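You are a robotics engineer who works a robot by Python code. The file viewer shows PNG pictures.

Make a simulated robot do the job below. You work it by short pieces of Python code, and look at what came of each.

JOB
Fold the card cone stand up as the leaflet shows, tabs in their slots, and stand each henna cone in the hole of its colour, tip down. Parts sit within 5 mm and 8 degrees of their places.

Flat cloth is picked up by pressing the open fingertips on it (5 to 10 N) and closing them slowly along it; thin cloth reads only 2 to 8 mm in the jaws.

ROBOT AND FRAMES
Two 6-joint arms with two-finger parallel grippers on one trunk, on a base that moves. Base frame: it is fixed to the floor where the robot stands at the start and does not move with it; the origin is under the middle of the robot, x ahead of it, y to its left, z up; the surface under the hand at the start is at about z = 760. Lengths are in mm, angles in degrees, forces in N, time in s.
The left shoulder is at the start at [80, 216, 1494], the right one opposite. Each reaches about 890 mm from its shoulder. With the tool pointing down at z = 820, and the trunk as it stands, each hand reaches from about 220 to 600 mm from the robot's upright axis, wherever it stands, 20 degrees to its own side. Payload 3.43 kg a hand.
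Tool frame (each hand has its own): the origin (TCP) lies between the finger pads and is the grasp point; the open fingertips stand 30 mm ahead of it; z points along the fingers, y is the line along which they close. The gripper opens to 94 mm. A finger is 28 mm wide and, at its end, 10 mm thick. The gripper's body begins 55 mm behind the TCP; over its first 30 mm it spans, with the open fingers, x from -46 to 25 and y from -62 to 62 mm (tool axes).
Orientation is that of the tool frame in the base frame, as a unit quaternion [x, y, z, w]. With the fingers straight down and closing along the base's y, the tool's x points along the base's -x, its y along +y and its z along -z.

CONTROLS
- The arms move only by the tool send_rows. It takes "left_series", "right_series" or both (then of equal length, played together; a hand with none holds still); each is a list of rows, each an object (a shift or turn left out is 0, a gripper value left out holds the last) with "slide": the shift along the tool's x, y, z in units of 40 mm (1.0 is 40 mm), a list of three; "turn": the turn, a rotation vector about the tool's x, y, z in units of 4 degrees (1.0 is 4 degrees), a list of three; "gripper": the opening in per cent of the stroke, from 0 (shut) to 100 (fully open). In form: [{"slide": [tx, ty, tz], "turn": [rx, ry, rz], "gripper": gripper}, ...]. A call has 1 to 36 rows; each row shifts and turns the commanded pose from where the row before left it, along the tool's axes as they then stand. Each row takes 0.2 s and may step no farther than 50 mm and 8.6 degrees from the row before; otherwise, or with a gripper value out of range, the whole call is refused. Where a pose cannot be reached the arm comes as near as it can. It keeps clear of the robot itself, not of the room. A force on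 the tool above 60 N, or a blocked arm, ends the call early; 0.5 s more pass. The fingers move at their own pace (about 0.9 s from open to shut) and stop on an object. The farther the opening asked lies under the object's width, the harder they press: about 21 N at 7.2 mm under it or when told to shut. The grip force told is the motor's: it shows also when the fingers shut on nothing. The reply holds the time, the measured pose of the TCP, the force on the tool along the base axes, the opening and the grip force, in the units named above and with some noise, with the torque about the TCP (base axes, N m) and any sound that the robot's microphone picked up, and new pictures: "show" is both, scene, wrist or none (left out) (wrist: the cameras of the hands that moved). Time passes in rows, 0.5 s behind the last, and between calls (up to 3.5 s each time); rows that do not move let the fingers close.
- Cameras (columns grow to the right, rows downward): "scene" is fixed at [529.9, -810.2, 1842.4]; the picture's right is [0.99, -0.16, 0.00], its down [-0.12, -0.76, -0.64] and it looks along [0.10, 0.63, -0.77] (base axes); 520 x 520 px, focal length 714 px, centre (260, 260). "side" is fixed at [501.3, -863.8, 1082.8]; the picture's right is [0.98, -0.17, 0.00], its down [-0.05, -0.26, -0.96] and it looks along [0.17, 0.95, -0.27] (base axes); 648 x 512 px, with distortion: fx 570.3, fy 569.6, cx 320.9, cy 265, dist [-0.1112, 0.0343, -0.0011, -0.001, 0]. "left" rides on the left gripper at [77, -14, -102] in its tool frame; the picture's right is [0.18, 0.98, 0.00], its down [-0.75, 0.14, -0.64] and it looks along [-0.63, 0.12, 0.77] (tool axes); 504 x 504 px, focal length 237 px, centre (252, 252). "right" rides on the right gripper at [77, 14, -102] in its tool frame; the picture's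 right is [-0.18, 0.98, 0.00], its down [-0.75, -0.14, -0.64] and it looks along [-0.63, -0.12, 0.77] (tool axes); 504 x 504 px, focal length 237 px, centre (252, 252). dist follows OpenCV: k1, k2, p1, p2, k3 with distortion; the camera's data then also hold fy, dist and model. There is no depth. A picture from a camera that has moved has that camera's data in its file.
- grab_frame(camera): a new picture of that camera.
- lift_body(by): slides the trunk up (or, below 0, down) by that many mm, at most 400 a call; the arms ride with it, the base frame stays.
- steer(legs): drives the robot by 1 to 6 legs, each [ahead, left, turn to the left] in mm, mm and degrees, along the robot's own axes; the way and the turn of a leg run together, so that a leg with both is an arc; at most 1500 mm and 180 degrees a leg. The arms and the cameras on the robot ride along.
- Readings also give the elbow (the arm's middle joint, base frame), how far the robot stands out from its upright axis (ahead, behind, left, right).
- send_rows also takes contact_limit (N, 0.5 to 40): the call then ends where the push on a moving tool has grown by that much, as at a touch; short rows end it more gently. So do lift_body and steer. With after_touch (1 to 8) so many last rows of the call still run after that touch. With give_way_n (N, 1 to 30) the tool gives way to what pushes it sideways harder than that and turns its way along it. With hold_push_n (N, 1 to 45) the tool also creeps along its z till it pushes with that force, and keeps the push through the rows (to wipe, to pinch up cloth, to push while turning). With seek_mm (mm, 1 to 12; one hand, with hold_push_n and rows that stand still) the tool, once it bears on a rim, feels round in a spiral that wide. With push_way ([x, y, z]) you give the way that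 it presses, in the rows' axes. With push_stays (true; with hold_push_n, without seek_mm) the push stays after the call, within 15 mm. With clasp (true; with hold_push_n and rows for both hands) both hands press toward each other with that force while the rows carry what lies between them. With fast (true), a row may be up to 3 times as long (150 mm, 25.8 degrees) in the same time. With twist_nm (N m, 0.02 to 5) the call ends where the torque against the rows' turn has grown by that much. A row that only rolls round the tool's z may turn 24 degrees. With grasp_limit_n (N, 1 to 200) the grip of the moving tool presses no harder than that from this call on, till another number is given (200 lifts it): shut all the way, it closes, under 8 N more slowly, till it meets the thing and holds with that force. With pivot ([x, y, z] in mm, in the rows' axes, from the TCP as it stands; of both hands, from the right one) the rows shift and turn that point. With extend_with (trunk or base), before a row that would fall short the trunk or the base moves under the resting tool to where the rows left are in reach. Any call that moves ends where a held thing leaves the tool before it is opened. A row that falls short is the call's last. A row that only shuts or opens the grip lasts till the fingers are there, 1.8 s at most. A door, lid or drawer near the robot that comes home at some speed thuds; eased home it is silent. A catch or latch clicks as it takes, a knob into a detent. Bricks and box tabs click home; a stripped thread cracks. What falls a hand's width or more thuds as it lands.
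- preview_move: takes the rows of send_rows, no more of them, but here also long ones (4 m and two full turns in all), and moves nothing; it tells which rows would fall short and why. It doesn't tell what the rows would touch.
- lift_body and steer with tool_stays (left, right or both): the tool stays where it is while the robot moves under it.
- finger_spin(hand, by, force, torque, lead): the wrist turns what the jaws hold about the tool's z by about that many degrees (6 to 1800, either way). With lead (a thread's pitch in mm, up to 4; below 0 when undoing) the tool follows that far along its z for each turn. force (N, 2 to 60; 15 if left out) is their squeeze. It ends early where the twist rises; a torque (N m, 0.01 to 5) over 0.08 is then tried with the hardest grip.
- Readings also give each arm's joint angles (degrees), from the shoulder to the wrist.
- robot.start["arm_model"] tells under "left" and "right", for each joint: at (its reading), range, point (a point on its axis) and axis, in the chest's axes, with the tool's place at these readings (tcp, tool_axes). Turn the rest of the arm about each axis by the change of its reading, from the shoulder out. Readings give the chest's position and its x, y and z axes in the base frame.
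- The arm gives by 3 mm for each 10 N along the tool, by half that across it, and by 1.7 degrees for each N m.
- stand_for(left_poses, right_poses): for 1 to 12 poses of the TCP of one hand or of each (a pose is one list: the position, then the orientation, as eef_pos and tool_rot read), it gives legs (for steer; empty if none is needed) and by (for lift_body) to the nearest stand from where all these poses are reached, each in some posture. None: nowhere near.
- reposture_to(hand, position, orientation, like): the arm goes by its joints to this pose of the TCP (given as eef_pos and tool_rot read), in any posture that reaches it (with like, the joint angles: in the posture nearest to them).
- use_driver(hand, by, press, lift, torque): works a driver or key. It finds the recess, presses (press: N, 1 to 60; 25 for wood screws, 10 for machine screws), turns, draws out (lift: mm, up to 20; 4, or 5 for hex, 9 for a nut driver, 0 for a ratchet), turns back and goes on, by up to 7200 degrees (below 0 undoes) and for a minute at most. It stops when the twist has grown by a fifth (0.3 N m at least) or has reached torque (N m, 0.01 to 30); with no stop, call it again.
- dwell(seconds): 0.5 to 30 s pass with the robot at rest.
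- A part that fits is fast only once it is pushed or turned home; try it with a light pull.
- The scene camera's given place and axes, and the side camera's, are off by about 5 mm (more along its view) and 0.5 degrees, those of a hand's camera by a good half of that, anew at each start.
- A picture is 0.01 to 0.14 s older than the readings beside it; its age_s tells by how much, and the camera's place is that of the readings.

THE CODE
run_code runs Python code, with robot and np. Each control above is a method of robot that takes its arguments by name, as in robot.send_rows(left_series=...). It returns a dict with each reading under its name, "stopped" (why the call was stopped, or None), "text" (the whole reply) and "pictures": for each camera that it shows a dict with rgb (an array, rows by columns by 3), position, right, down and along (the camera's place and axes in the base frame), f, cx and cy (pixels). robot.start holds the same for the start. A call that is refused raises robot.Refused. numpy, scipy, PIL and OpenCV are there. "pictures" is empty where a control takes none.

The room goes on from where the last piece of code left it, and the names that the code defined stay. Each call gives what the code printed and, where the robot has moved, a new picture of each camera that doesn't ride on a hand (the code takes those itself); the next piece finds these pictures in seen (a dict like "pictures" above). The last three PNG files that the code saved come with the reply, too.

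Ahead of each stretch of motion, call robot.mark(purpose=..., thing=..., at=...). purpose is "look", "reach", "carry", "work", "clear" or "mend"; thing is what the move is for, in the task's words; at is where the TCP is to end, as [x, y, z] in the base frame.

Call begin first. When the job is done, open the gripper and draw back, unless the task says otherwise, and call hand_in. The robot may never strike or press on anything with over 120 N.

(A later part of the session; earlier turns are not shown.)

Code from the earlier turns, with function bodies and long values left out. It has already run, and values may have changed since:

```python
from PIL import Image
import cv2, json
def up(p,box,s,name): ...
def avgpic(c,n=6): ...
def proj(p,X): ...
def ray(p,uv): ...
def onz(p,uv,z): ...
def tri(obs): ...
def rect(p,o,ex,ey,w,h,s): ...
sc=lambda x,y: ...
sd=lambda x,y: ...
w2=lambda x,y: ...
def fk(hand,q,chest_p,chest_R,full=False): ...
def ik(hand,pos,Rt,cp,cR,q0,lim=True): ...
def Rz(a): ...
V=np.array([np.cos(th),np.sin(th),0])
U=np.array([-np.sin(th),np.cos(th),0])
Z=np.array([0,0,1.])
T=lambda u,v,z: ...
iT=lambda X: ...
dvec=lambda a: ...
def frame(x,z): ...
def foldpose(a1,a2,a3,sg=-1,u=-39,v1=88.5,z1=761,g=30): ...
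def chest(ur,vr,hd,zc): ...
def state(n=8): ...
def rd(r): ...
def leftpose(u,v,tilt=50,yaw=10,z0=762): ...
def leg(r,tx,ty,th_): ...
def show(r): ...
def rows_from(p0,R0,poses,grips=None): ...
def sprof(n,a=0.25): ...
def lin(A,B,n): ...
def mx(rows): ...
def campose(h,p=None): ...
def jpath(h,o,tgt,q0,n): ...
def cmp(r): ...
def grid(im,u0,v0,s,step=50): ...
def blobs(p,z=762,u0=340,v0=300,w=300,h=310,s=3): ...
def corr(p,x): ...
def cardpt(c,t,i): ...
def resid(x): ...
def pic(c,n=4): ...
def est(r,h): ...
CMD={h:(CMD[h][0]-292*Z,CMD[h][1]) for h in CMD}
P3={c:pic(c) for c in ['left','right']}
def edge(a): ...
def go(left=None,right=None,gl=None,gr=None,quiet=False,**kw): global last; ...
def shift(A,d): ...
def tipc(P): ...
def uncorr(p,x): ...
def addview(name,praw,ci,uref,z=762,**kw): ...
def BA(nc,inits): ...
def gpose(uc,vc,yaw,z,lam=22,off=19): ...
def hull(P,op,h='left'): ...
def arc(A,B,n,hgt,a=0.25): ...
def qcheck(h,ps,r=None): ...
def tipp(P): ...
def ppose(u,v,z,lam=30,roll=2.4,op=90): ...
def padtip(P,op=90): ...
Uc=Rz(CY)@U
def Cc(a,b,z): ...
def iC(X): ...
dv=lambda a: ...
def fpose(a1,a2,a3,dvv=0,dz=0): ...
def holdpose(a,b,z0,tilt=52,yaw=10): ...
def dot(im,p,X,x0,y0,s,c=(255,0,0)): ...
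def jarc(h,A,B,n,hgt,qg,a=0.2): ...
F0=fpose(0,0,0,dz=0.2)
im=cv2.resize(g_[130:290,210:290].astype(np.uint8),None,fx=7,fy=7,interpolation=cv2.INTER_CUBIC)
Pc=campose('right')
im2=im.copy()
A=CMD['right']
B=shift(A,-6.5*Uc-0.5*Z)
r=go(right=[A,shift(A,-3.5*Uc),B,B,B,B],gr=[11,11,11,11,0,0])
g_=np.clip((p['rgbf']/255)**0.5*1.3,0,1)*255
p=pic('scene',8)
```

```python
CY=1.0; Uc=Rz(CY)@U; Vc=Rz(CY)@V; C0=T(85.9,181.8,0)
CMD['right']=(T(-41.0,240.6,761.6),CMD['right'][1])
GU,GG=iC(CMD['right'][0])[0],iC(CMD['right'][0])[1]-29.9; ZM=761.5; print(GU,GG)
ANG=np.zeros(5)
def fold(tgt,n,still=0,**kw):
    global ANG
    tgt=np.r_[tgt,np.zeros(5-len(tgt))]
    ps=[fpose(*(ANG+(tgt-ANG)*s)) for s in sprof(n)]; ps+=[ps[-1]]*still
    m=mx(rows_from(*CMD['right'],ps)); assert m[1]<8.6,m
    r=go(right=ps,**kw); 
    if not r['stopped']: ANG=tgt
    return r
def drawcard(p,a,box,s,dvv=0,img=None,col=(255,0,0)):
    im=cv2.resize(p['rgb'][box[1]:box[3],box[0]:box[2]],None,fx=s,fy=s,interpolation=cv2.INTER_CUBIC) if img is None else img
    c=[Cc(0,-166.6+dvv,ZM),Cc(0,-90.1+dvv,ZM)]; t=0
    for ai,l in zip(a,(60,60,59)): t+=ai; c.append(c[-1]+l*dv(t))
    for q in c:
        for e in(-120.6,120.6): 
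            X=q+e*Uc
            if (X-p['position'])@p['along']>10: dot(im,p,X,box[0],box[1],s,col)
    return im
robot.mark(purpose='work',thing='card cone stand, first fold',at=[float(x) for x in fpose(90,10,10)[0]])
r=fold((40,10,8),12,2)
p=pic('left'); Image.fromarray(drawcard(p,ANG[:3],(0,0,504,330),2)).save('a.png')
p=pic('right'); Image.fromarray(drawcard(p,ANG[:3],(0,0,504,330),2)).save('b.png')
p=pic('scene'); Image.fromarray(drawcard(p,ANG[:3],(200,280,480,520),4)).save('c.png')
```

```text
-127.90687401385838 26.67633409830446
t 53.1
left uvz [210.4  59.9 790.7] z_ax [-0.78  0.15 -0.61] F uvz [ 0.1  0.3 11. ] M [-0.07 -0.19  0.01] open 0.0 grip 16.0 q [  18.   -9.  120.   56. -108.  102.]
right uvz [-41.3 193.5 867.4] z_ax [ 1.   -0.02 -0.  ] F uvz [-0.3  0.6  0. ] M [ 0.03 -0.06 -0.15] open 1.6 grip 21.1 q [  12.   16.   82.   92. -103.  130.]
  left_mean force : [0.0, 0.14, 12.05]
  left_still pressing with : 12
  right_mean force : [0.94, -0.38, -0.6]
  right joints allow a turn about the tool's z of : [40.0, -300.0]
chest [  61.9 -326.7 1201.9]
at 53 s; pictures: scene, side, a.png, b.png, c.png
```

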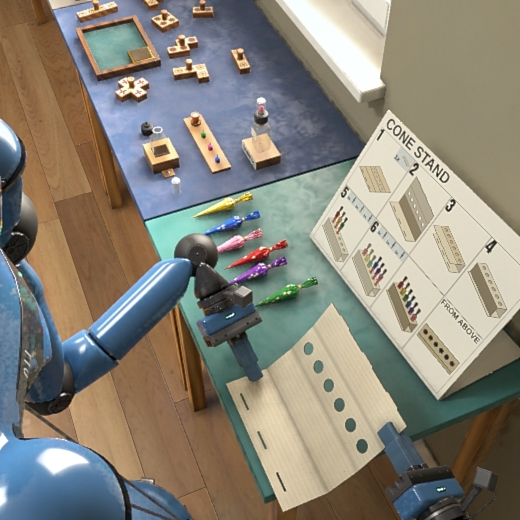

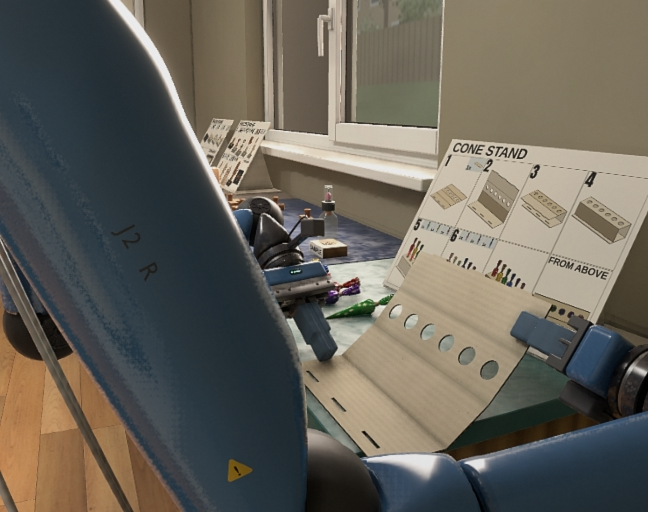

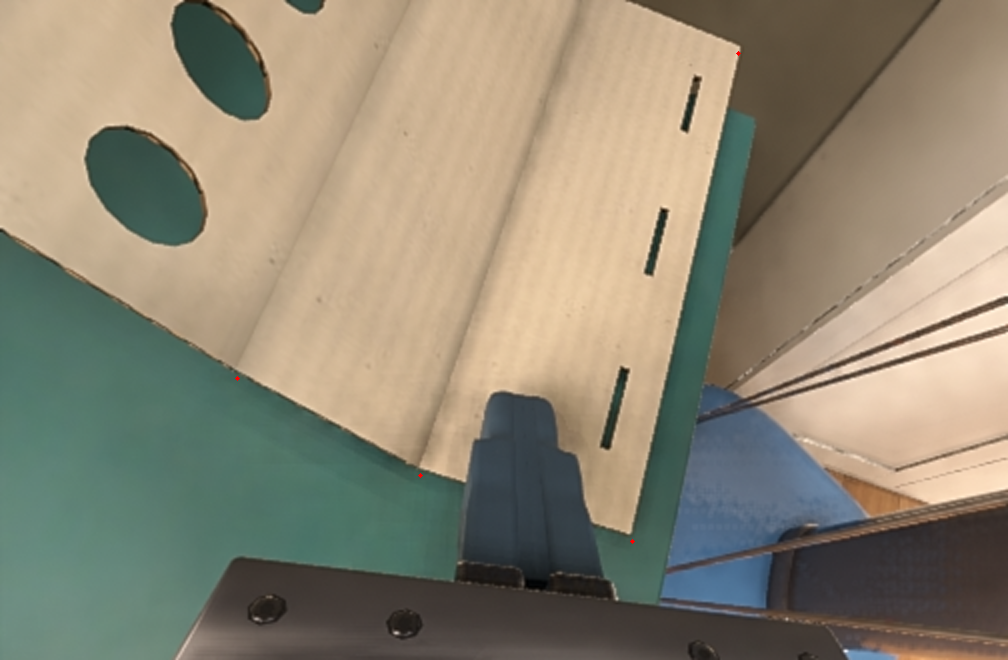

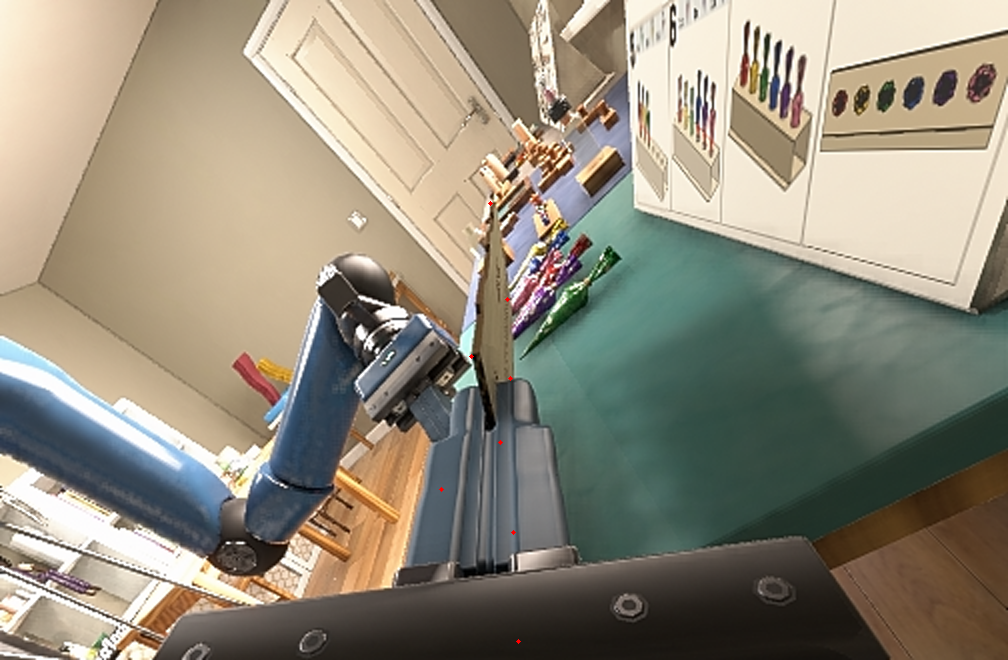

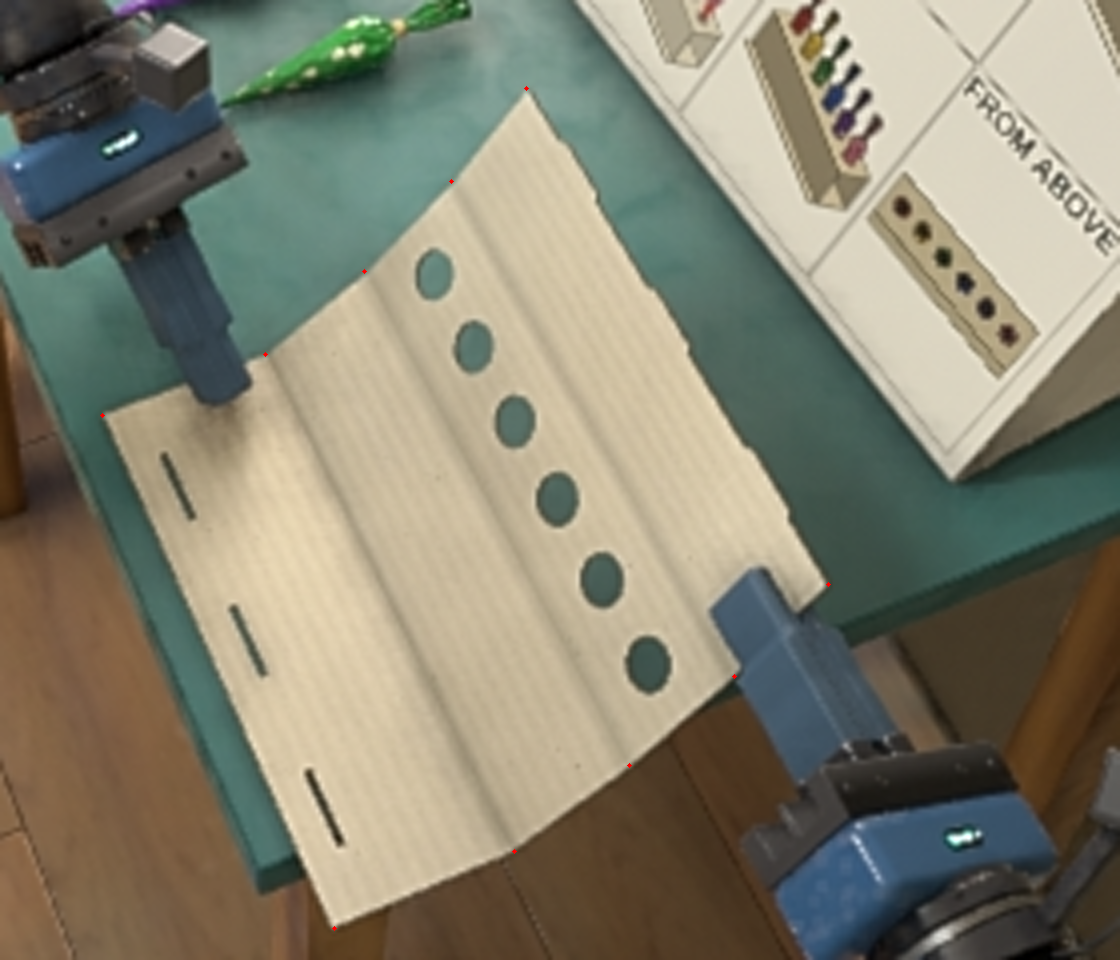

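```python
r=fold((95,8,5),13,2)
p=pic('left'); Image.fromarray(drawcard(p,ANG[:3],(0,0,504,330),2)).save('a.png')
p=pic('side'); Image.fromarray(drawcard(p,ANG[:3],(200,150,560,512),3)).save('b.png')
p=pic('scene'); Image.fromarray(drawcard(p,ANG[:3],(170,280,450,520),4)).save('c.png')
```

```text
t 56.2
left uvz [210.4  59.8 790.7] z_ax [-0.78  0.15 -0.61] F uvz [ 0.4 -0.1 12.1] M [-0.01 -0.19 -0.02] open 0.0 grip 15.8 q [  18.   -9.  120.   56. -108.  102.]
right uvz [-43.9  66.6 904.7] z_ax [ 1.   -0.01 -0.  ] F uvz [ 0.4  0.9 -1.2] M [ 0.01 -0.05 -0.21] open 1.8 grip 20.7 q [  17.   -3.  112.   96. -107.   92.]
  left_mean force : [0.09, 0.28, 12.25]
  left_still pressing with : 12
  right_mean force : [0.32, 0.24, -0.83]
  right joints allow a turn about the tool's z of : [80.0, -260.0]
chest [  62.1 -326.7 1201.9]
at 56 s; pictures: scene, side, a.png, b.png, c.png
```

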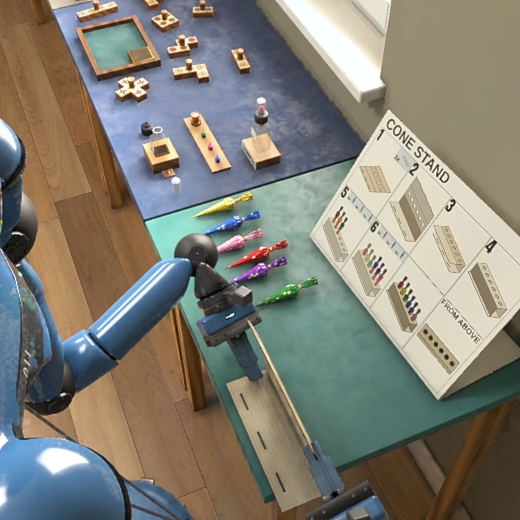

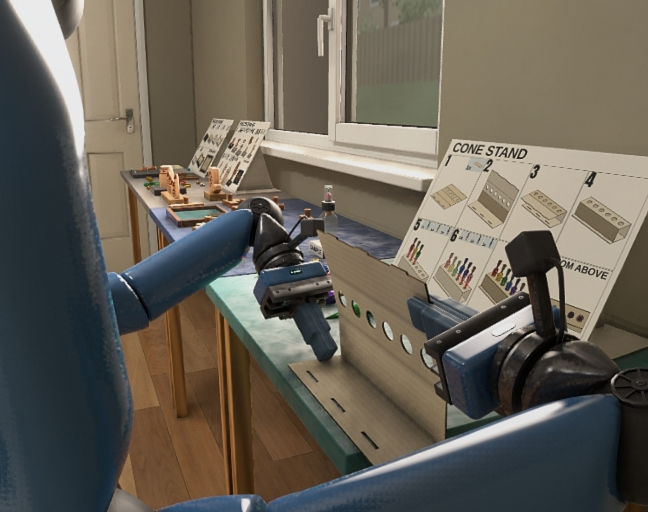

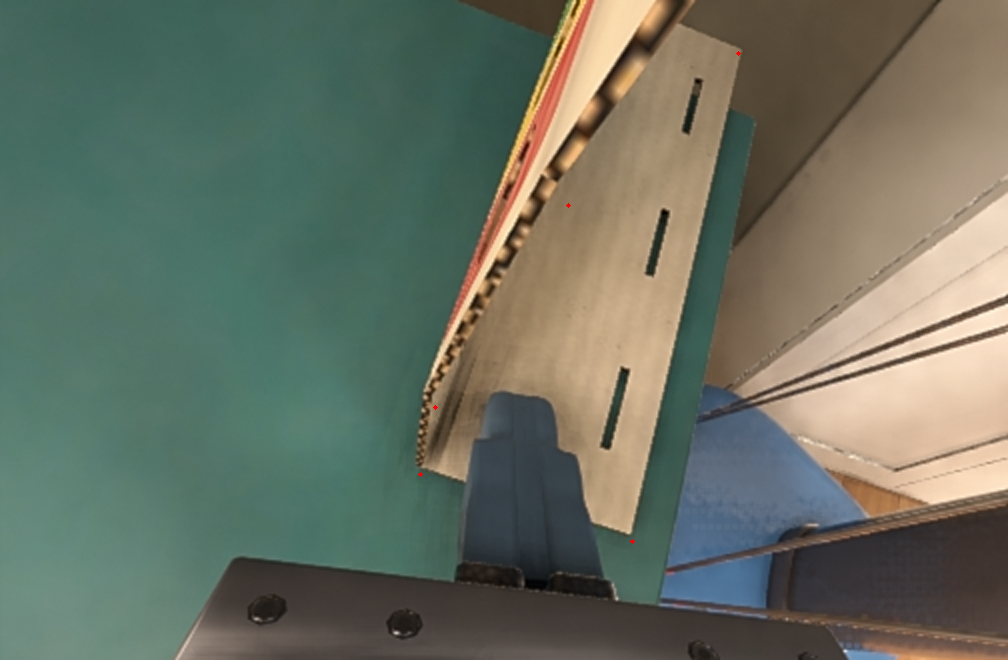

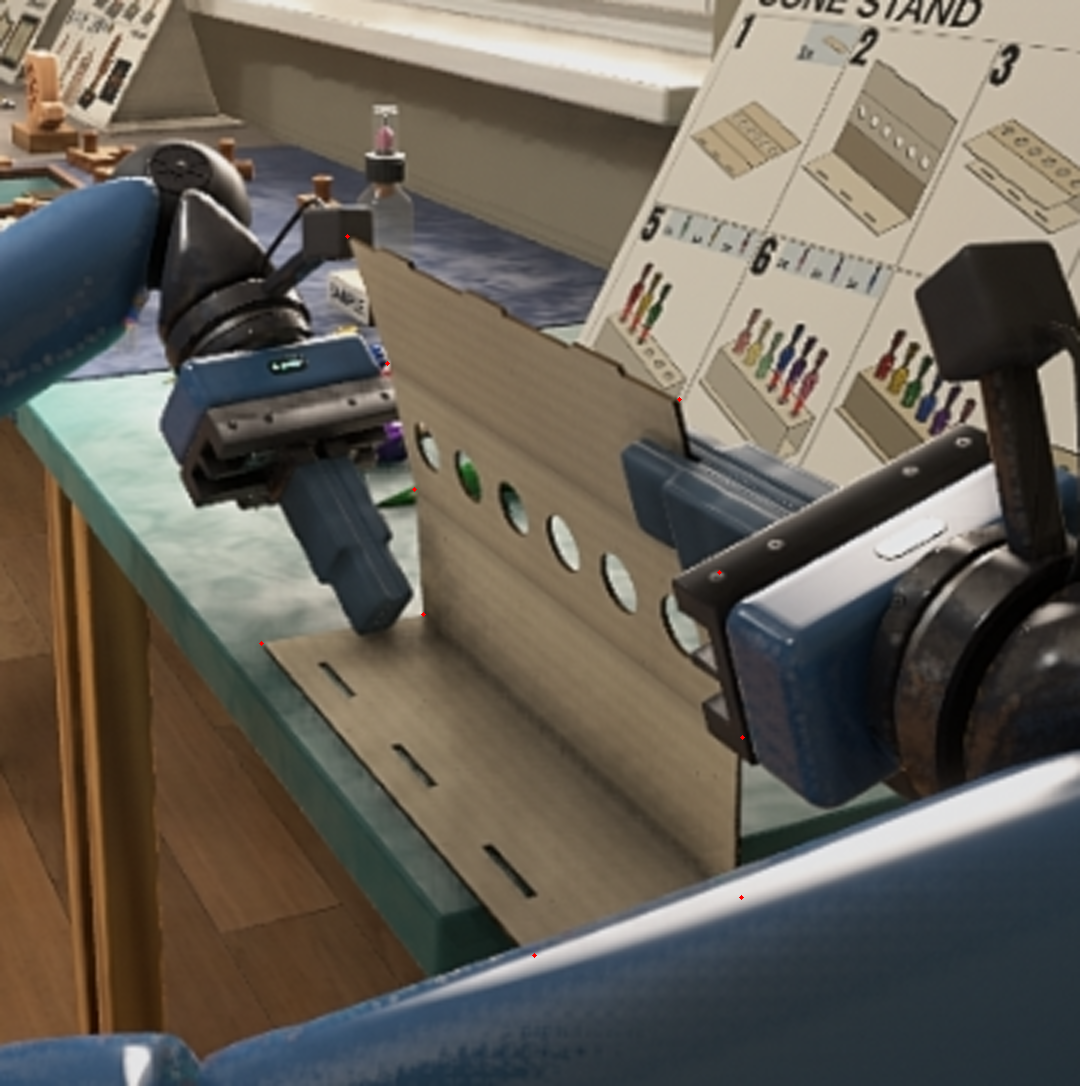

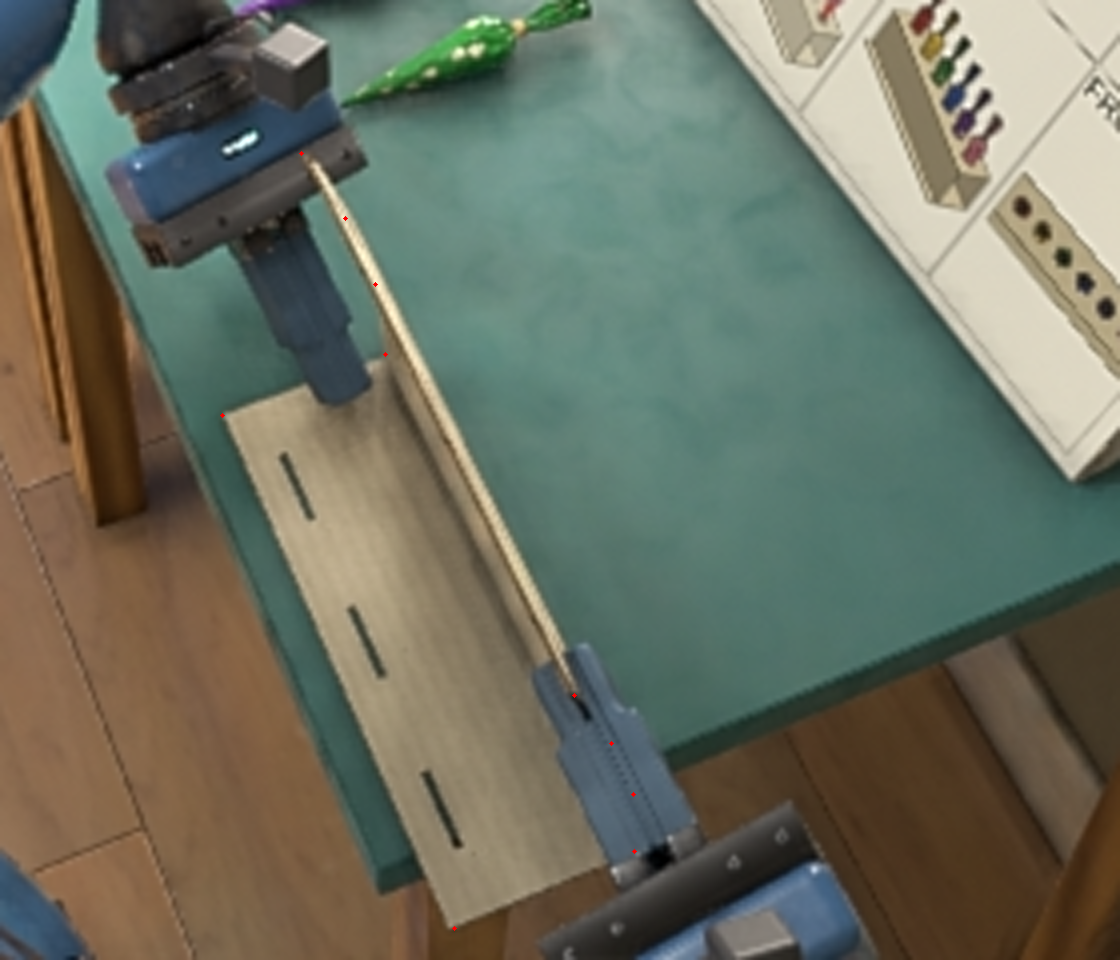

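```python
GY=0.0
def fpose(a1,a2,a3,dvv=0,dz=0,gy=0):
    p=Cc(GU,-90.1+dvv,ZM+dz)+60*dv(a1)+60*dv(a1+a2)+GG*dv(a1+a2+a3)
    return p,Rz(gy)@frame(dv(a1+a2+a3),Uc)
ANG=np.r_[ANG[:5],0]
def fold(tgt,n,still=0,**kw):
    global ANG
    tgt=np.r_[tgt,np.zeros(6-len(tgt))]
    ps=[fpose(*(ANG+(tgt-ANG)*s)) for s in sprof(n)]; ps+=[ps[-1]]*still
    m=mx(rows_from(*CMD['right'],ps)); assert m[1]<8.6,m
    r=go(right=ps,**kw); 
    if not r['stopped']: ANG=tgt
    return r
robot.mark(purpose='work',thing='card cone stand, second fold',at=[float(x) for x in fpose(92,92,5)[0]])
r=fold((92,92,6,0,0,-0.4),19,2)
p=pic('left'); Image.fromarray(drawcard(p,ANG[:3],(0,0,504,330),2)).save('a.png')
p=pic('side'); Image.fromarray(drawcard(p,ANG[:3],(200,200,500,512),3)).save('b.png')
p=pic('scene'); Image.fromarray(drawcard(p,ANG[:3],(150,300,400,520),4)).save('c.png')
```

```text
t 60.5
left uvz [210.5  59.6 790.7] z_ax [-0.78  0.15 -0.61] F uvz [ 0.5 -0.7 12.3] M [-0.02 -0.14 -0.02] open 0.0 grip 16.0 q [  18.   -9.  120.   56. -108.  102.]
right uvz [-46.1   5.7 813.2] z_ax [ 1.   -0.02 -0.  ] F uvz [ 1.4 -0.3  0.5] M [ 0.   -0.01  0.31] open 1.4 grip 21.1 q [  21.  -13.  105.   91. -112.   -8.]
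  left_mean force : [0.24, -0.65, 11.34]
  left_still pressing with : 12
  right_mean force : [-1.14, 0.69, 1.34]
  right joints allow a turn about the tool's z of : [180.0, -160.0]
chest [  62.3 -327.1 1201.9]
at 61 s; pictures: scene, side, a.png, b.png, c.png
```

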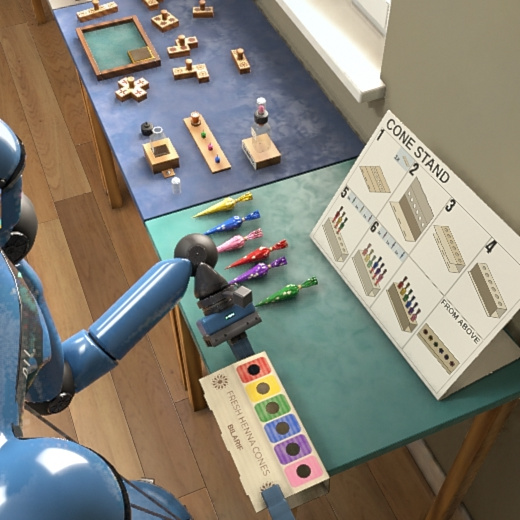

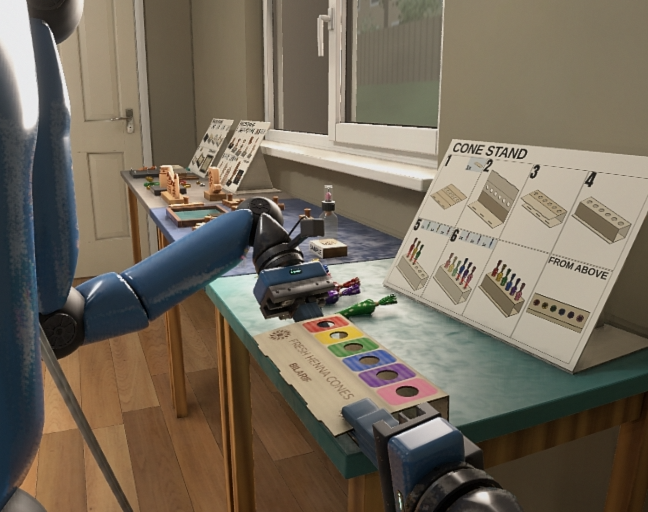

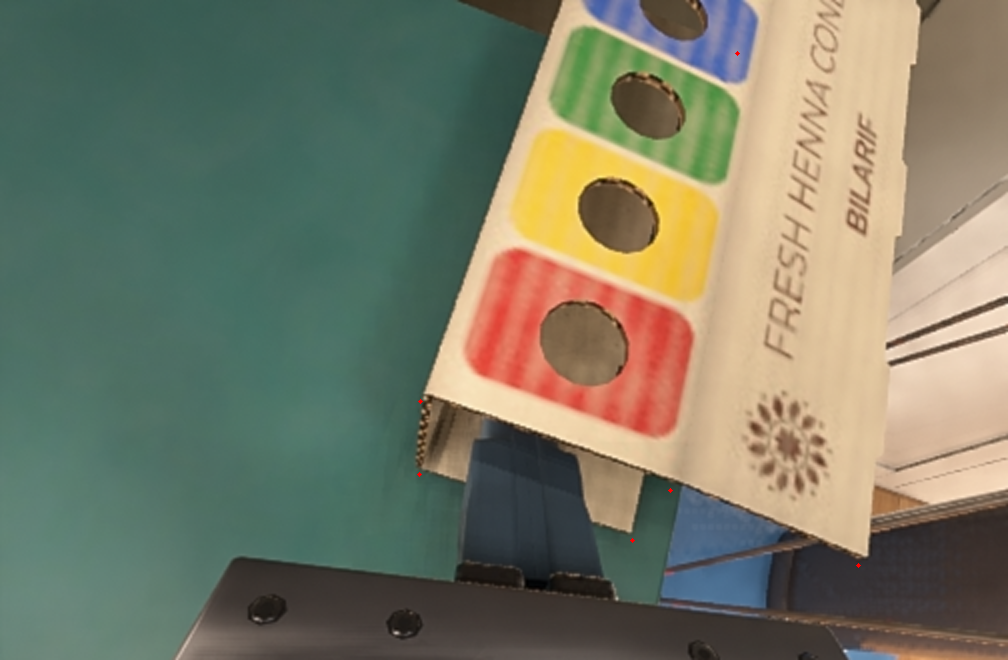

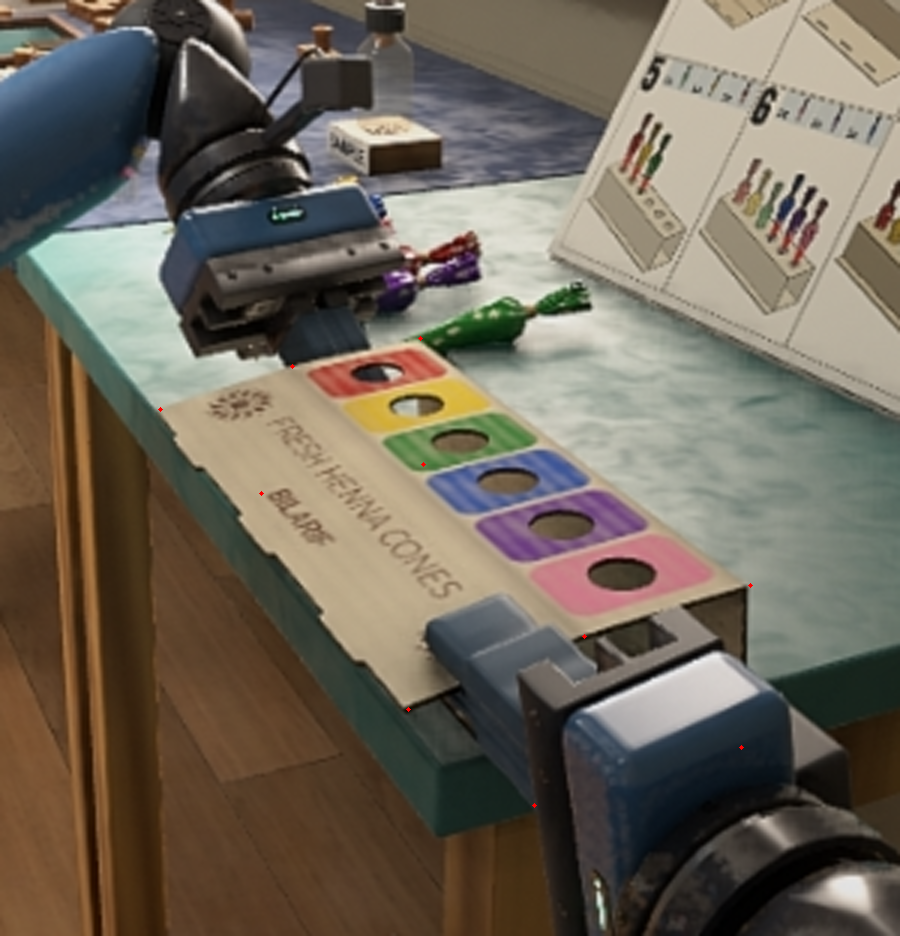

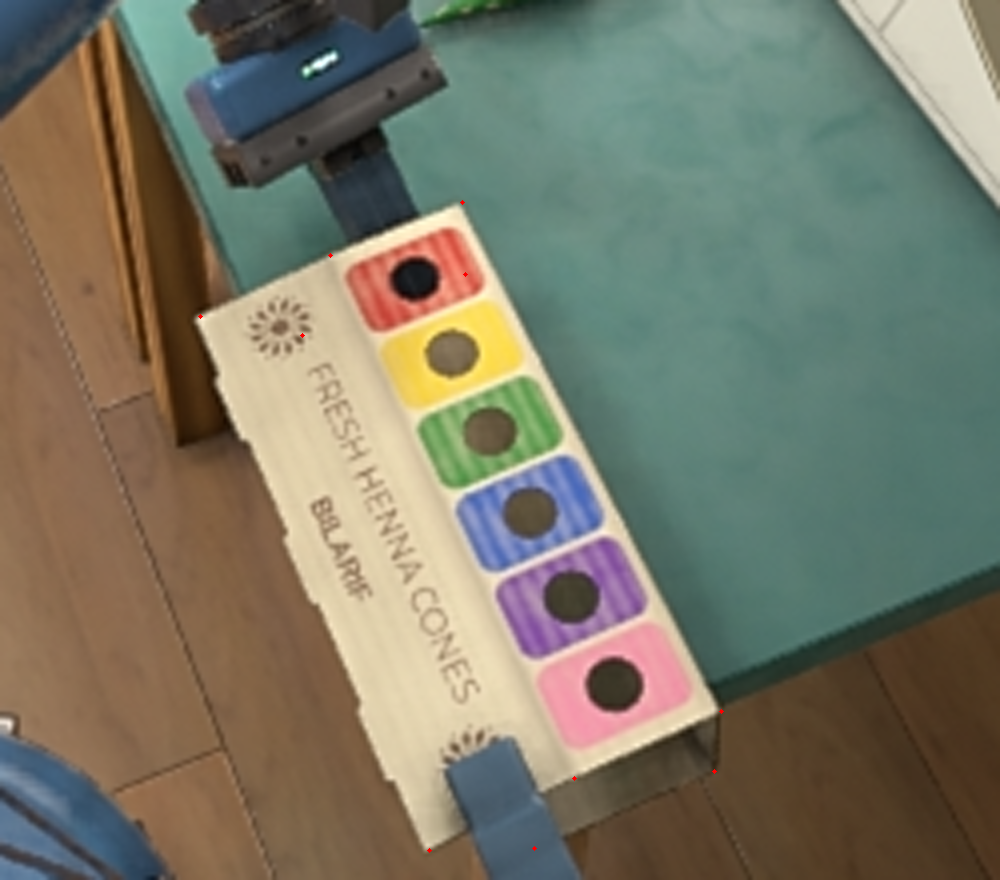

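```python
robot.mark(purpose='work',thing='card cone stand, third fold',at=[float(x) for x in fpose(90,90,90)[0]])
r=fold((90,84,96,0,0,-0.15),16,2); cmp(r)
p=pic('left',8); pL=p; Image.fromarray(drawcard(p,ANG[:3],(180,0,440,300),4)).save('a.png')
p=pic('right',8); pR=p; Image.fromarray(drawcard(p,ANG[:3],(130,60,400,330),4)).save('b.png')
p=pic('side',8); Image.fromarray(drawcard(p,ANG[:3],(260,290,480,512),5)).save('c.png')
```

```text
t 64.2
left uvz [210.5  59.8 790.7] z_ax [-0.78  0.15 -0.61] F uvz [-0.4  0.3 12.6] M [-0.03 -0.18 -0.01] open 0.0 grip 15.8 q [  18.   -9.  120.   56. -108.  102.]
right uvz [-43.7  34.2 801.1] z_ax [ 1.   -0.01 -0.  ] F uvz [ 0.8  0.8 -0.6] M [ 0.08 -0.14  0.  ] open 1.4 grip 21.2 q [  19.   -9.   99.   90. -110.  -90.]
  left_mean force : [0.33, -0.28, 11.84]
  left_still pressing with : 12
  right_mean force : [-0.06, 0.65, -1.07]
  right joints allow a turn about the tool's z of : [260.0, -80.0]
chest [  62.2 -326.8 1201.9]
left cmd [208.8  58.4 793.3] read [ 1.8  1.4 -2.6] cam [-1.   2.6 -1.4] fk [ 1.6  1.4 -1.4] rot [-0.05  0.63  0.54]
right cmd [-44.6  34.3 801.1] read [ 0.9 -0.1  0. ] cam [-0.3 -1.4  0.9] fk [0.2 0.2 0.6] rot [-0.01  0.07 -0.08]
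at 64 s; pictures: scene, side, a.png, b.png, c.png
```

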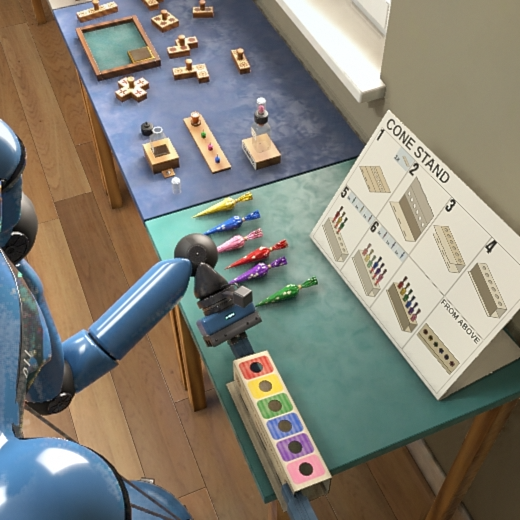

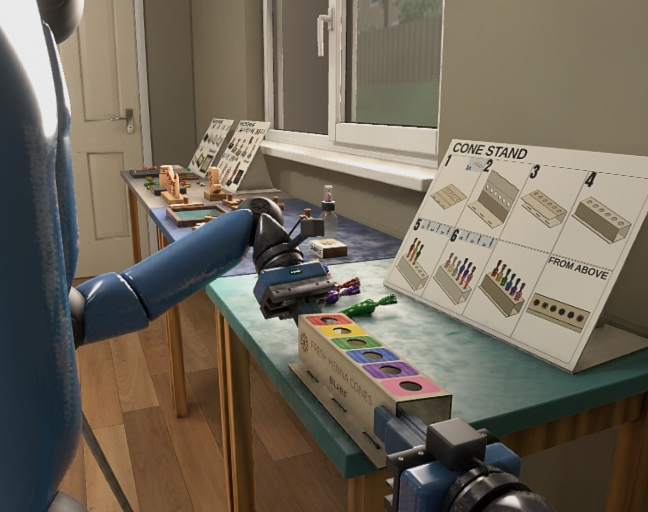

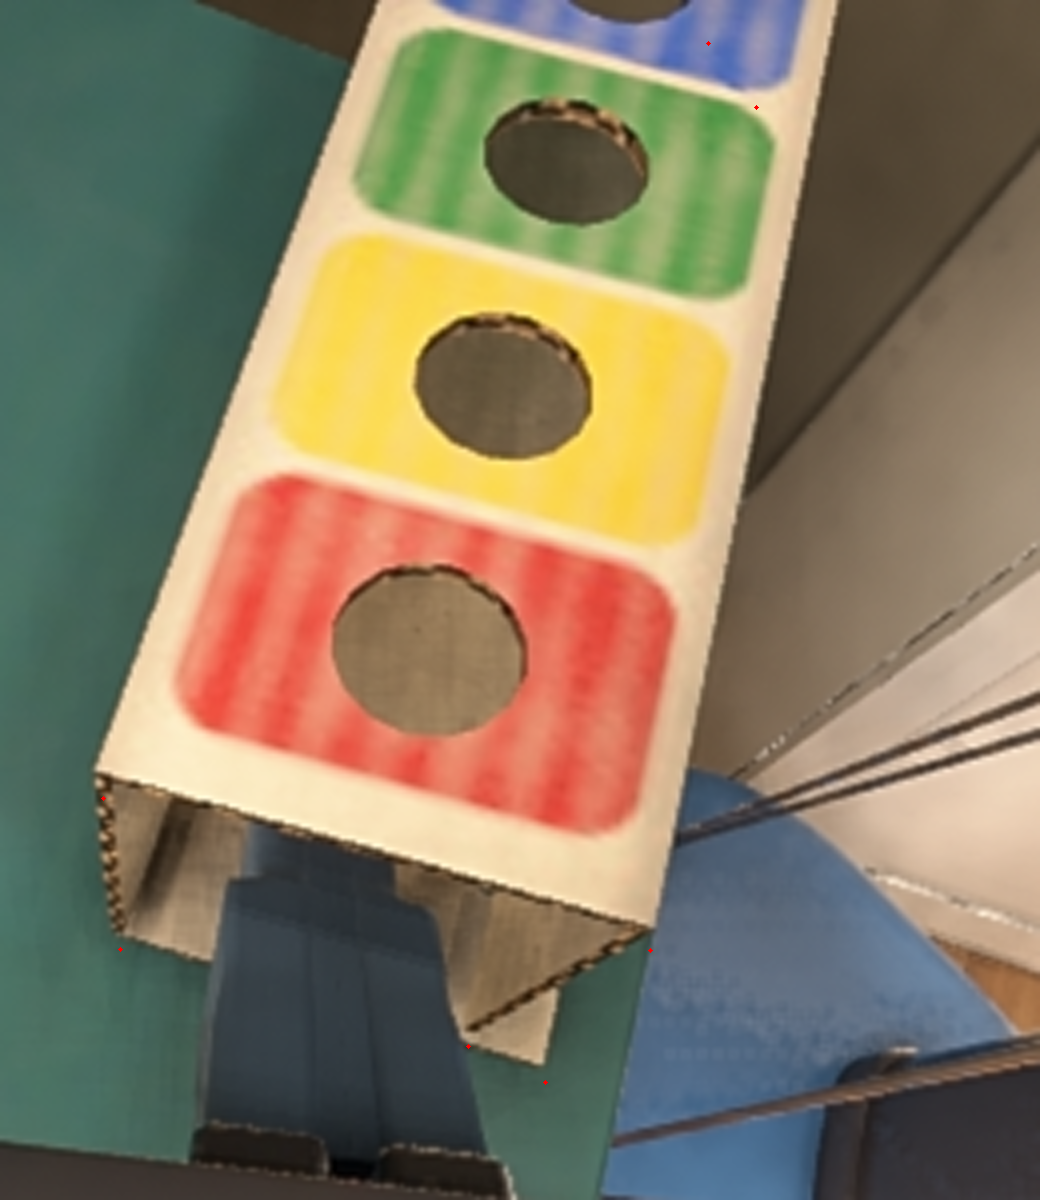

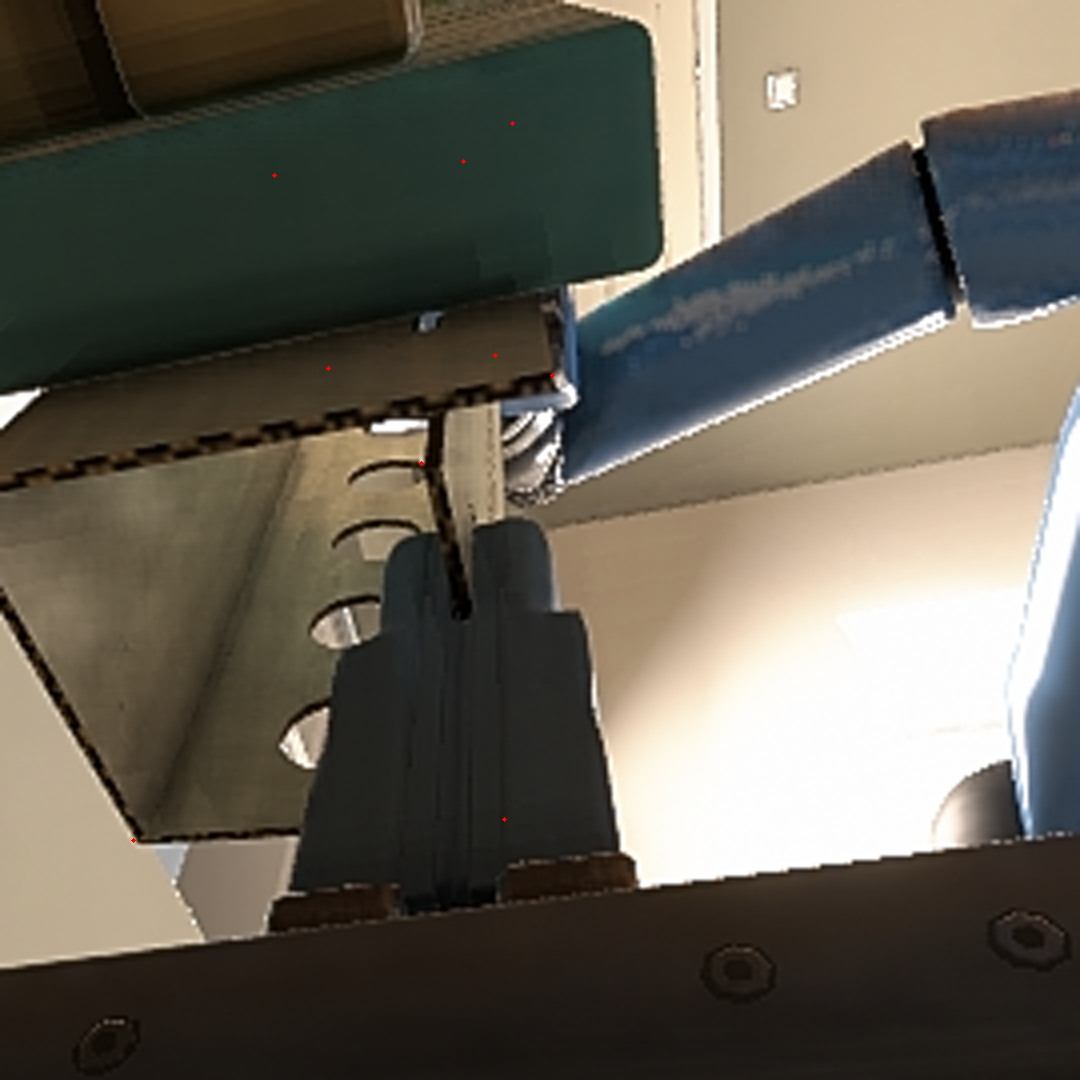

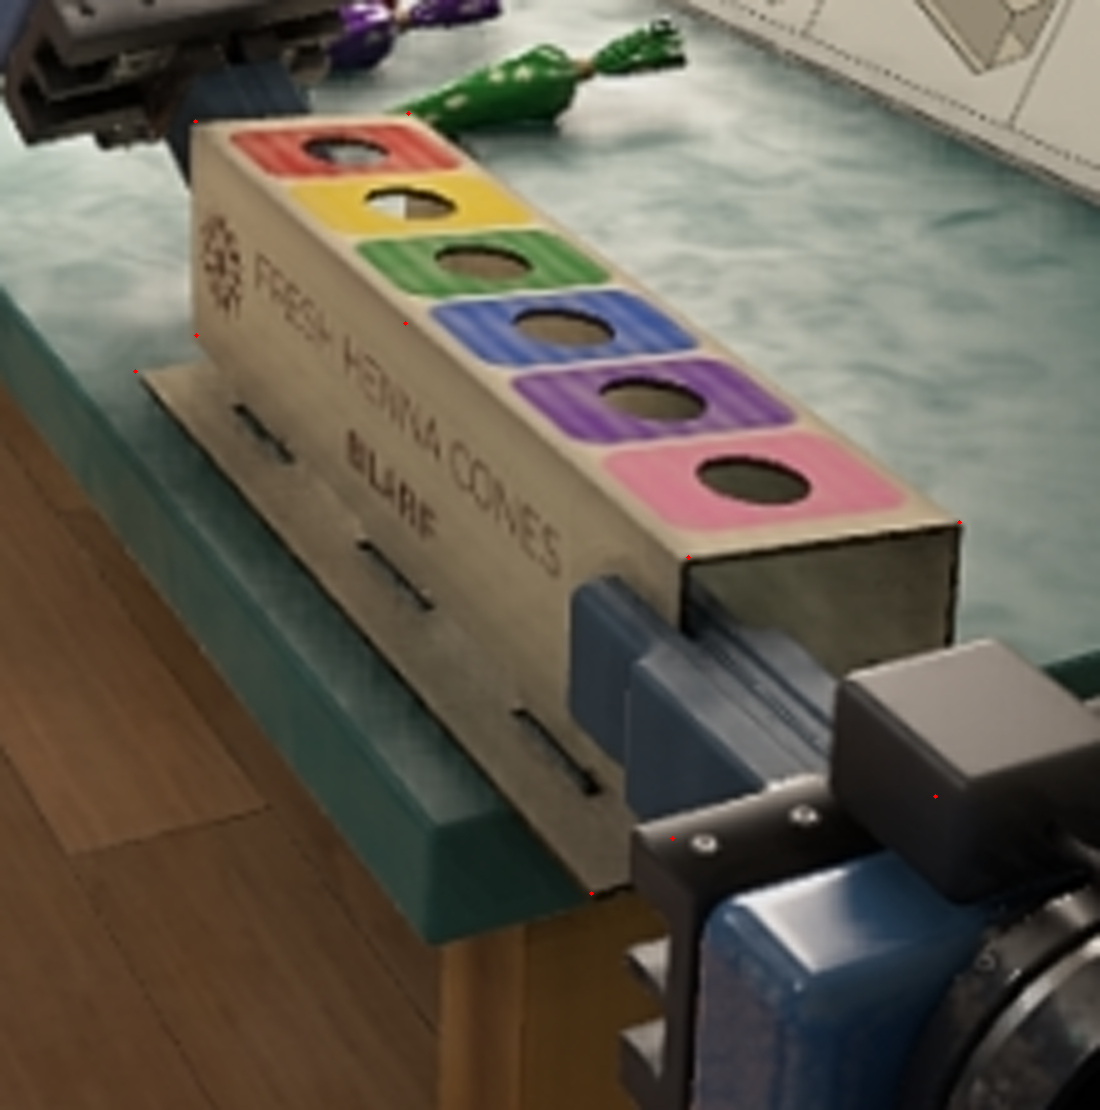

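```python
def endview(p,a,gam=0.6,s=12):
    im=rect(p,Cc(a,-130,800),-Vc,-Z,45,50,s); im=(np.clip((im/255.)**gam*1.15,0,1)*255).astype(np.uint8).copy()
    for b in range(-135,-175,-5):
        x=int((-130-b)*s); cv2.line(im,(x,0),(x,10),(255,0,0),1); cv2.putText(im,str(b),(x-16,24),0,0.4,(255,0,0))
    for z in range(795,750,-5):
        y=int((800-z)*s); cv2.line(im,(0,y),(10,y),(255,0,0),1); cv2.putText(im,str(z),(12,y+4),0,0.4,(255,0,0))
    return im
Image.fromarray(np.hstack([endview(pR,-120.6),endview(pL,118.3,1.0)])).save('a.png')
im=rect(pR,Cc(-75,-130,760.4),-Vc,-Uc,45,50,12); Image.fromarray((np.clip((im/255.)**.6*1.15,0,1)*255).astype(np.uint8)).save('b.png')
```

```text
at 64 s; pictures: a.png, b.png
```

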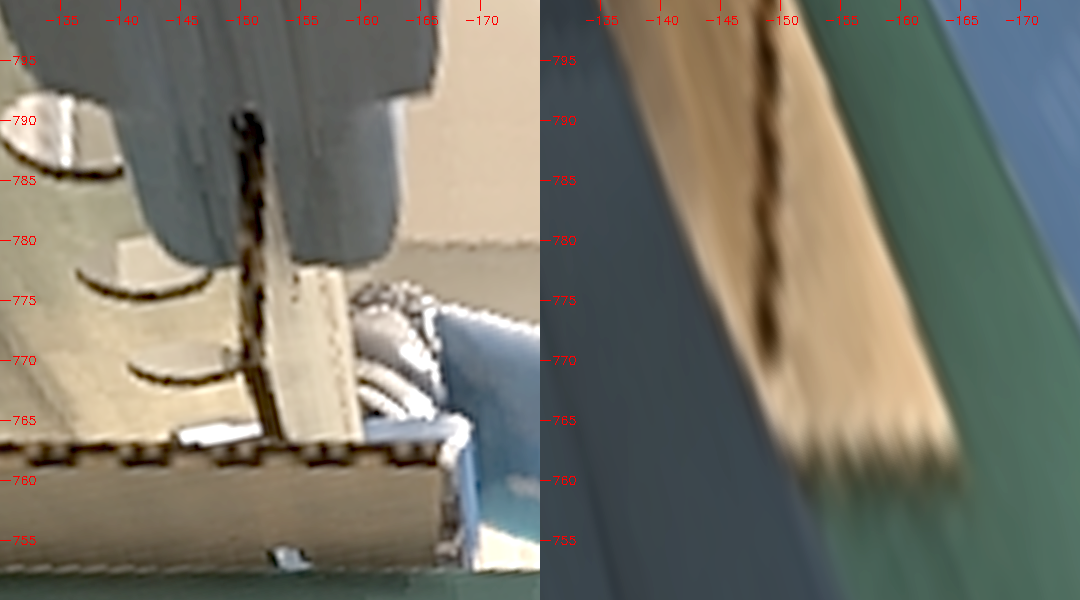

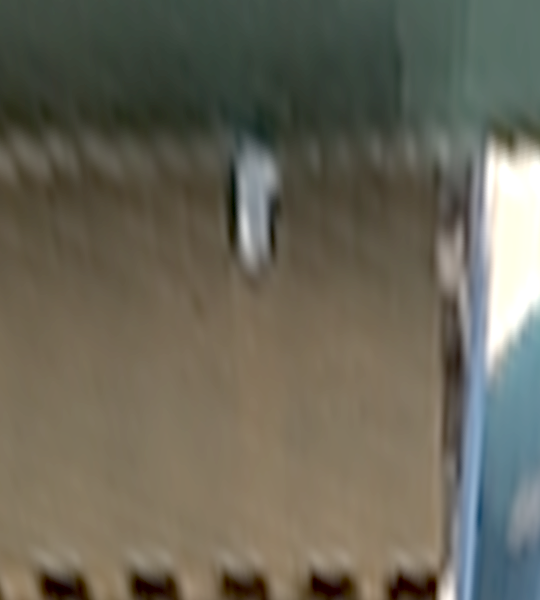

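```python
A=CMD['right']
robot.mark(purpose='work',thing='tabs into slots',at=[float(x) for x in A[0]-7*Z])
r=go(right=[shift(A,-Z*d) for d in (1.5,3,4,5,6,6.6,7.2,7.2,7.2)],contact_limit=6); print(r['text'][-400:]); cmp(r)
pL=pic('left',8); pR=pic('right',8)
Image.fromarray(np.hstack([endview(pR,-120.6),endview(pL,118.3,1.0)])).save('a.png')
up(pR,(130,60,400,330),4,'b.png')
p=pic('side',8); up(p,(260,290,480,512),5,'c.png')
```

```text
t 66.2
left uvz [210.4  59.7 790.7] z_ax [-0.78  0.15 -0.61] F uvz [ 0.1 -0.3 12.2] M [-0.02 -0.21  0.02] open 0.0 grip 16.1 q [  18.   -9.  120.   56. -108.  102.]
right uvz [-45.   33.4 794.8] z_ax [ 1.   -0.02 -0.  ] F uvz [ 0.2 -0.5  2.9] M [ 0.   -0.14 -0.03] open 1.4 grip 20.9 q [  19.   -8.   98.   90. -110.  -91.]
  left_mean force : [-0.09, 0.37, 12.21]
  left_still pressing with : 12
  right_mean force : [-0.03, 0.65, 2.31]
  right joints allow a turn about the tool's z of : [260.0, -80.0]
  heard : click, click, click
chest [  62.1 -327.  1201.9]
09.5, -91.3]
right_elbow: [382.3, -601.1, 835.0]
right joints allow a turn about the tool's z of: [260.0, -80.0]
trunk travel left (down, up): [-533.0, 307.0]
robot x, y, heading: [273.3, -407.2, 12.6]
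stands out: [428.0, 396.0, 373.0, 361.0]
chest position: [273.3, -409.7, 1201.9]
chest axes: [[0.9758, 0.2186, 0.0009], [-0.2186, 0.9758, 0.0002], [-0.0008, -0.0004, 1.0]]
heard: click, click, click
left cmd [208.8  58.4 793.3] read [ 1.7  1.4 -2.6] cam [-1.   2.4 -1.4] fk [ 1.6  1.3 -1.3] rot [-0.03  0.64  0.55]
right cmd [-44.6  34.3 793.9] read [-0.4 -0.9  0.9] cam [-0.5  0.1  0.8] fk [ 0.7 -0.2  1.7] rot [ 0.05  0.02 -0.19]
at 66 s; pictures: scene, side, a.png, b.png, c.png
```

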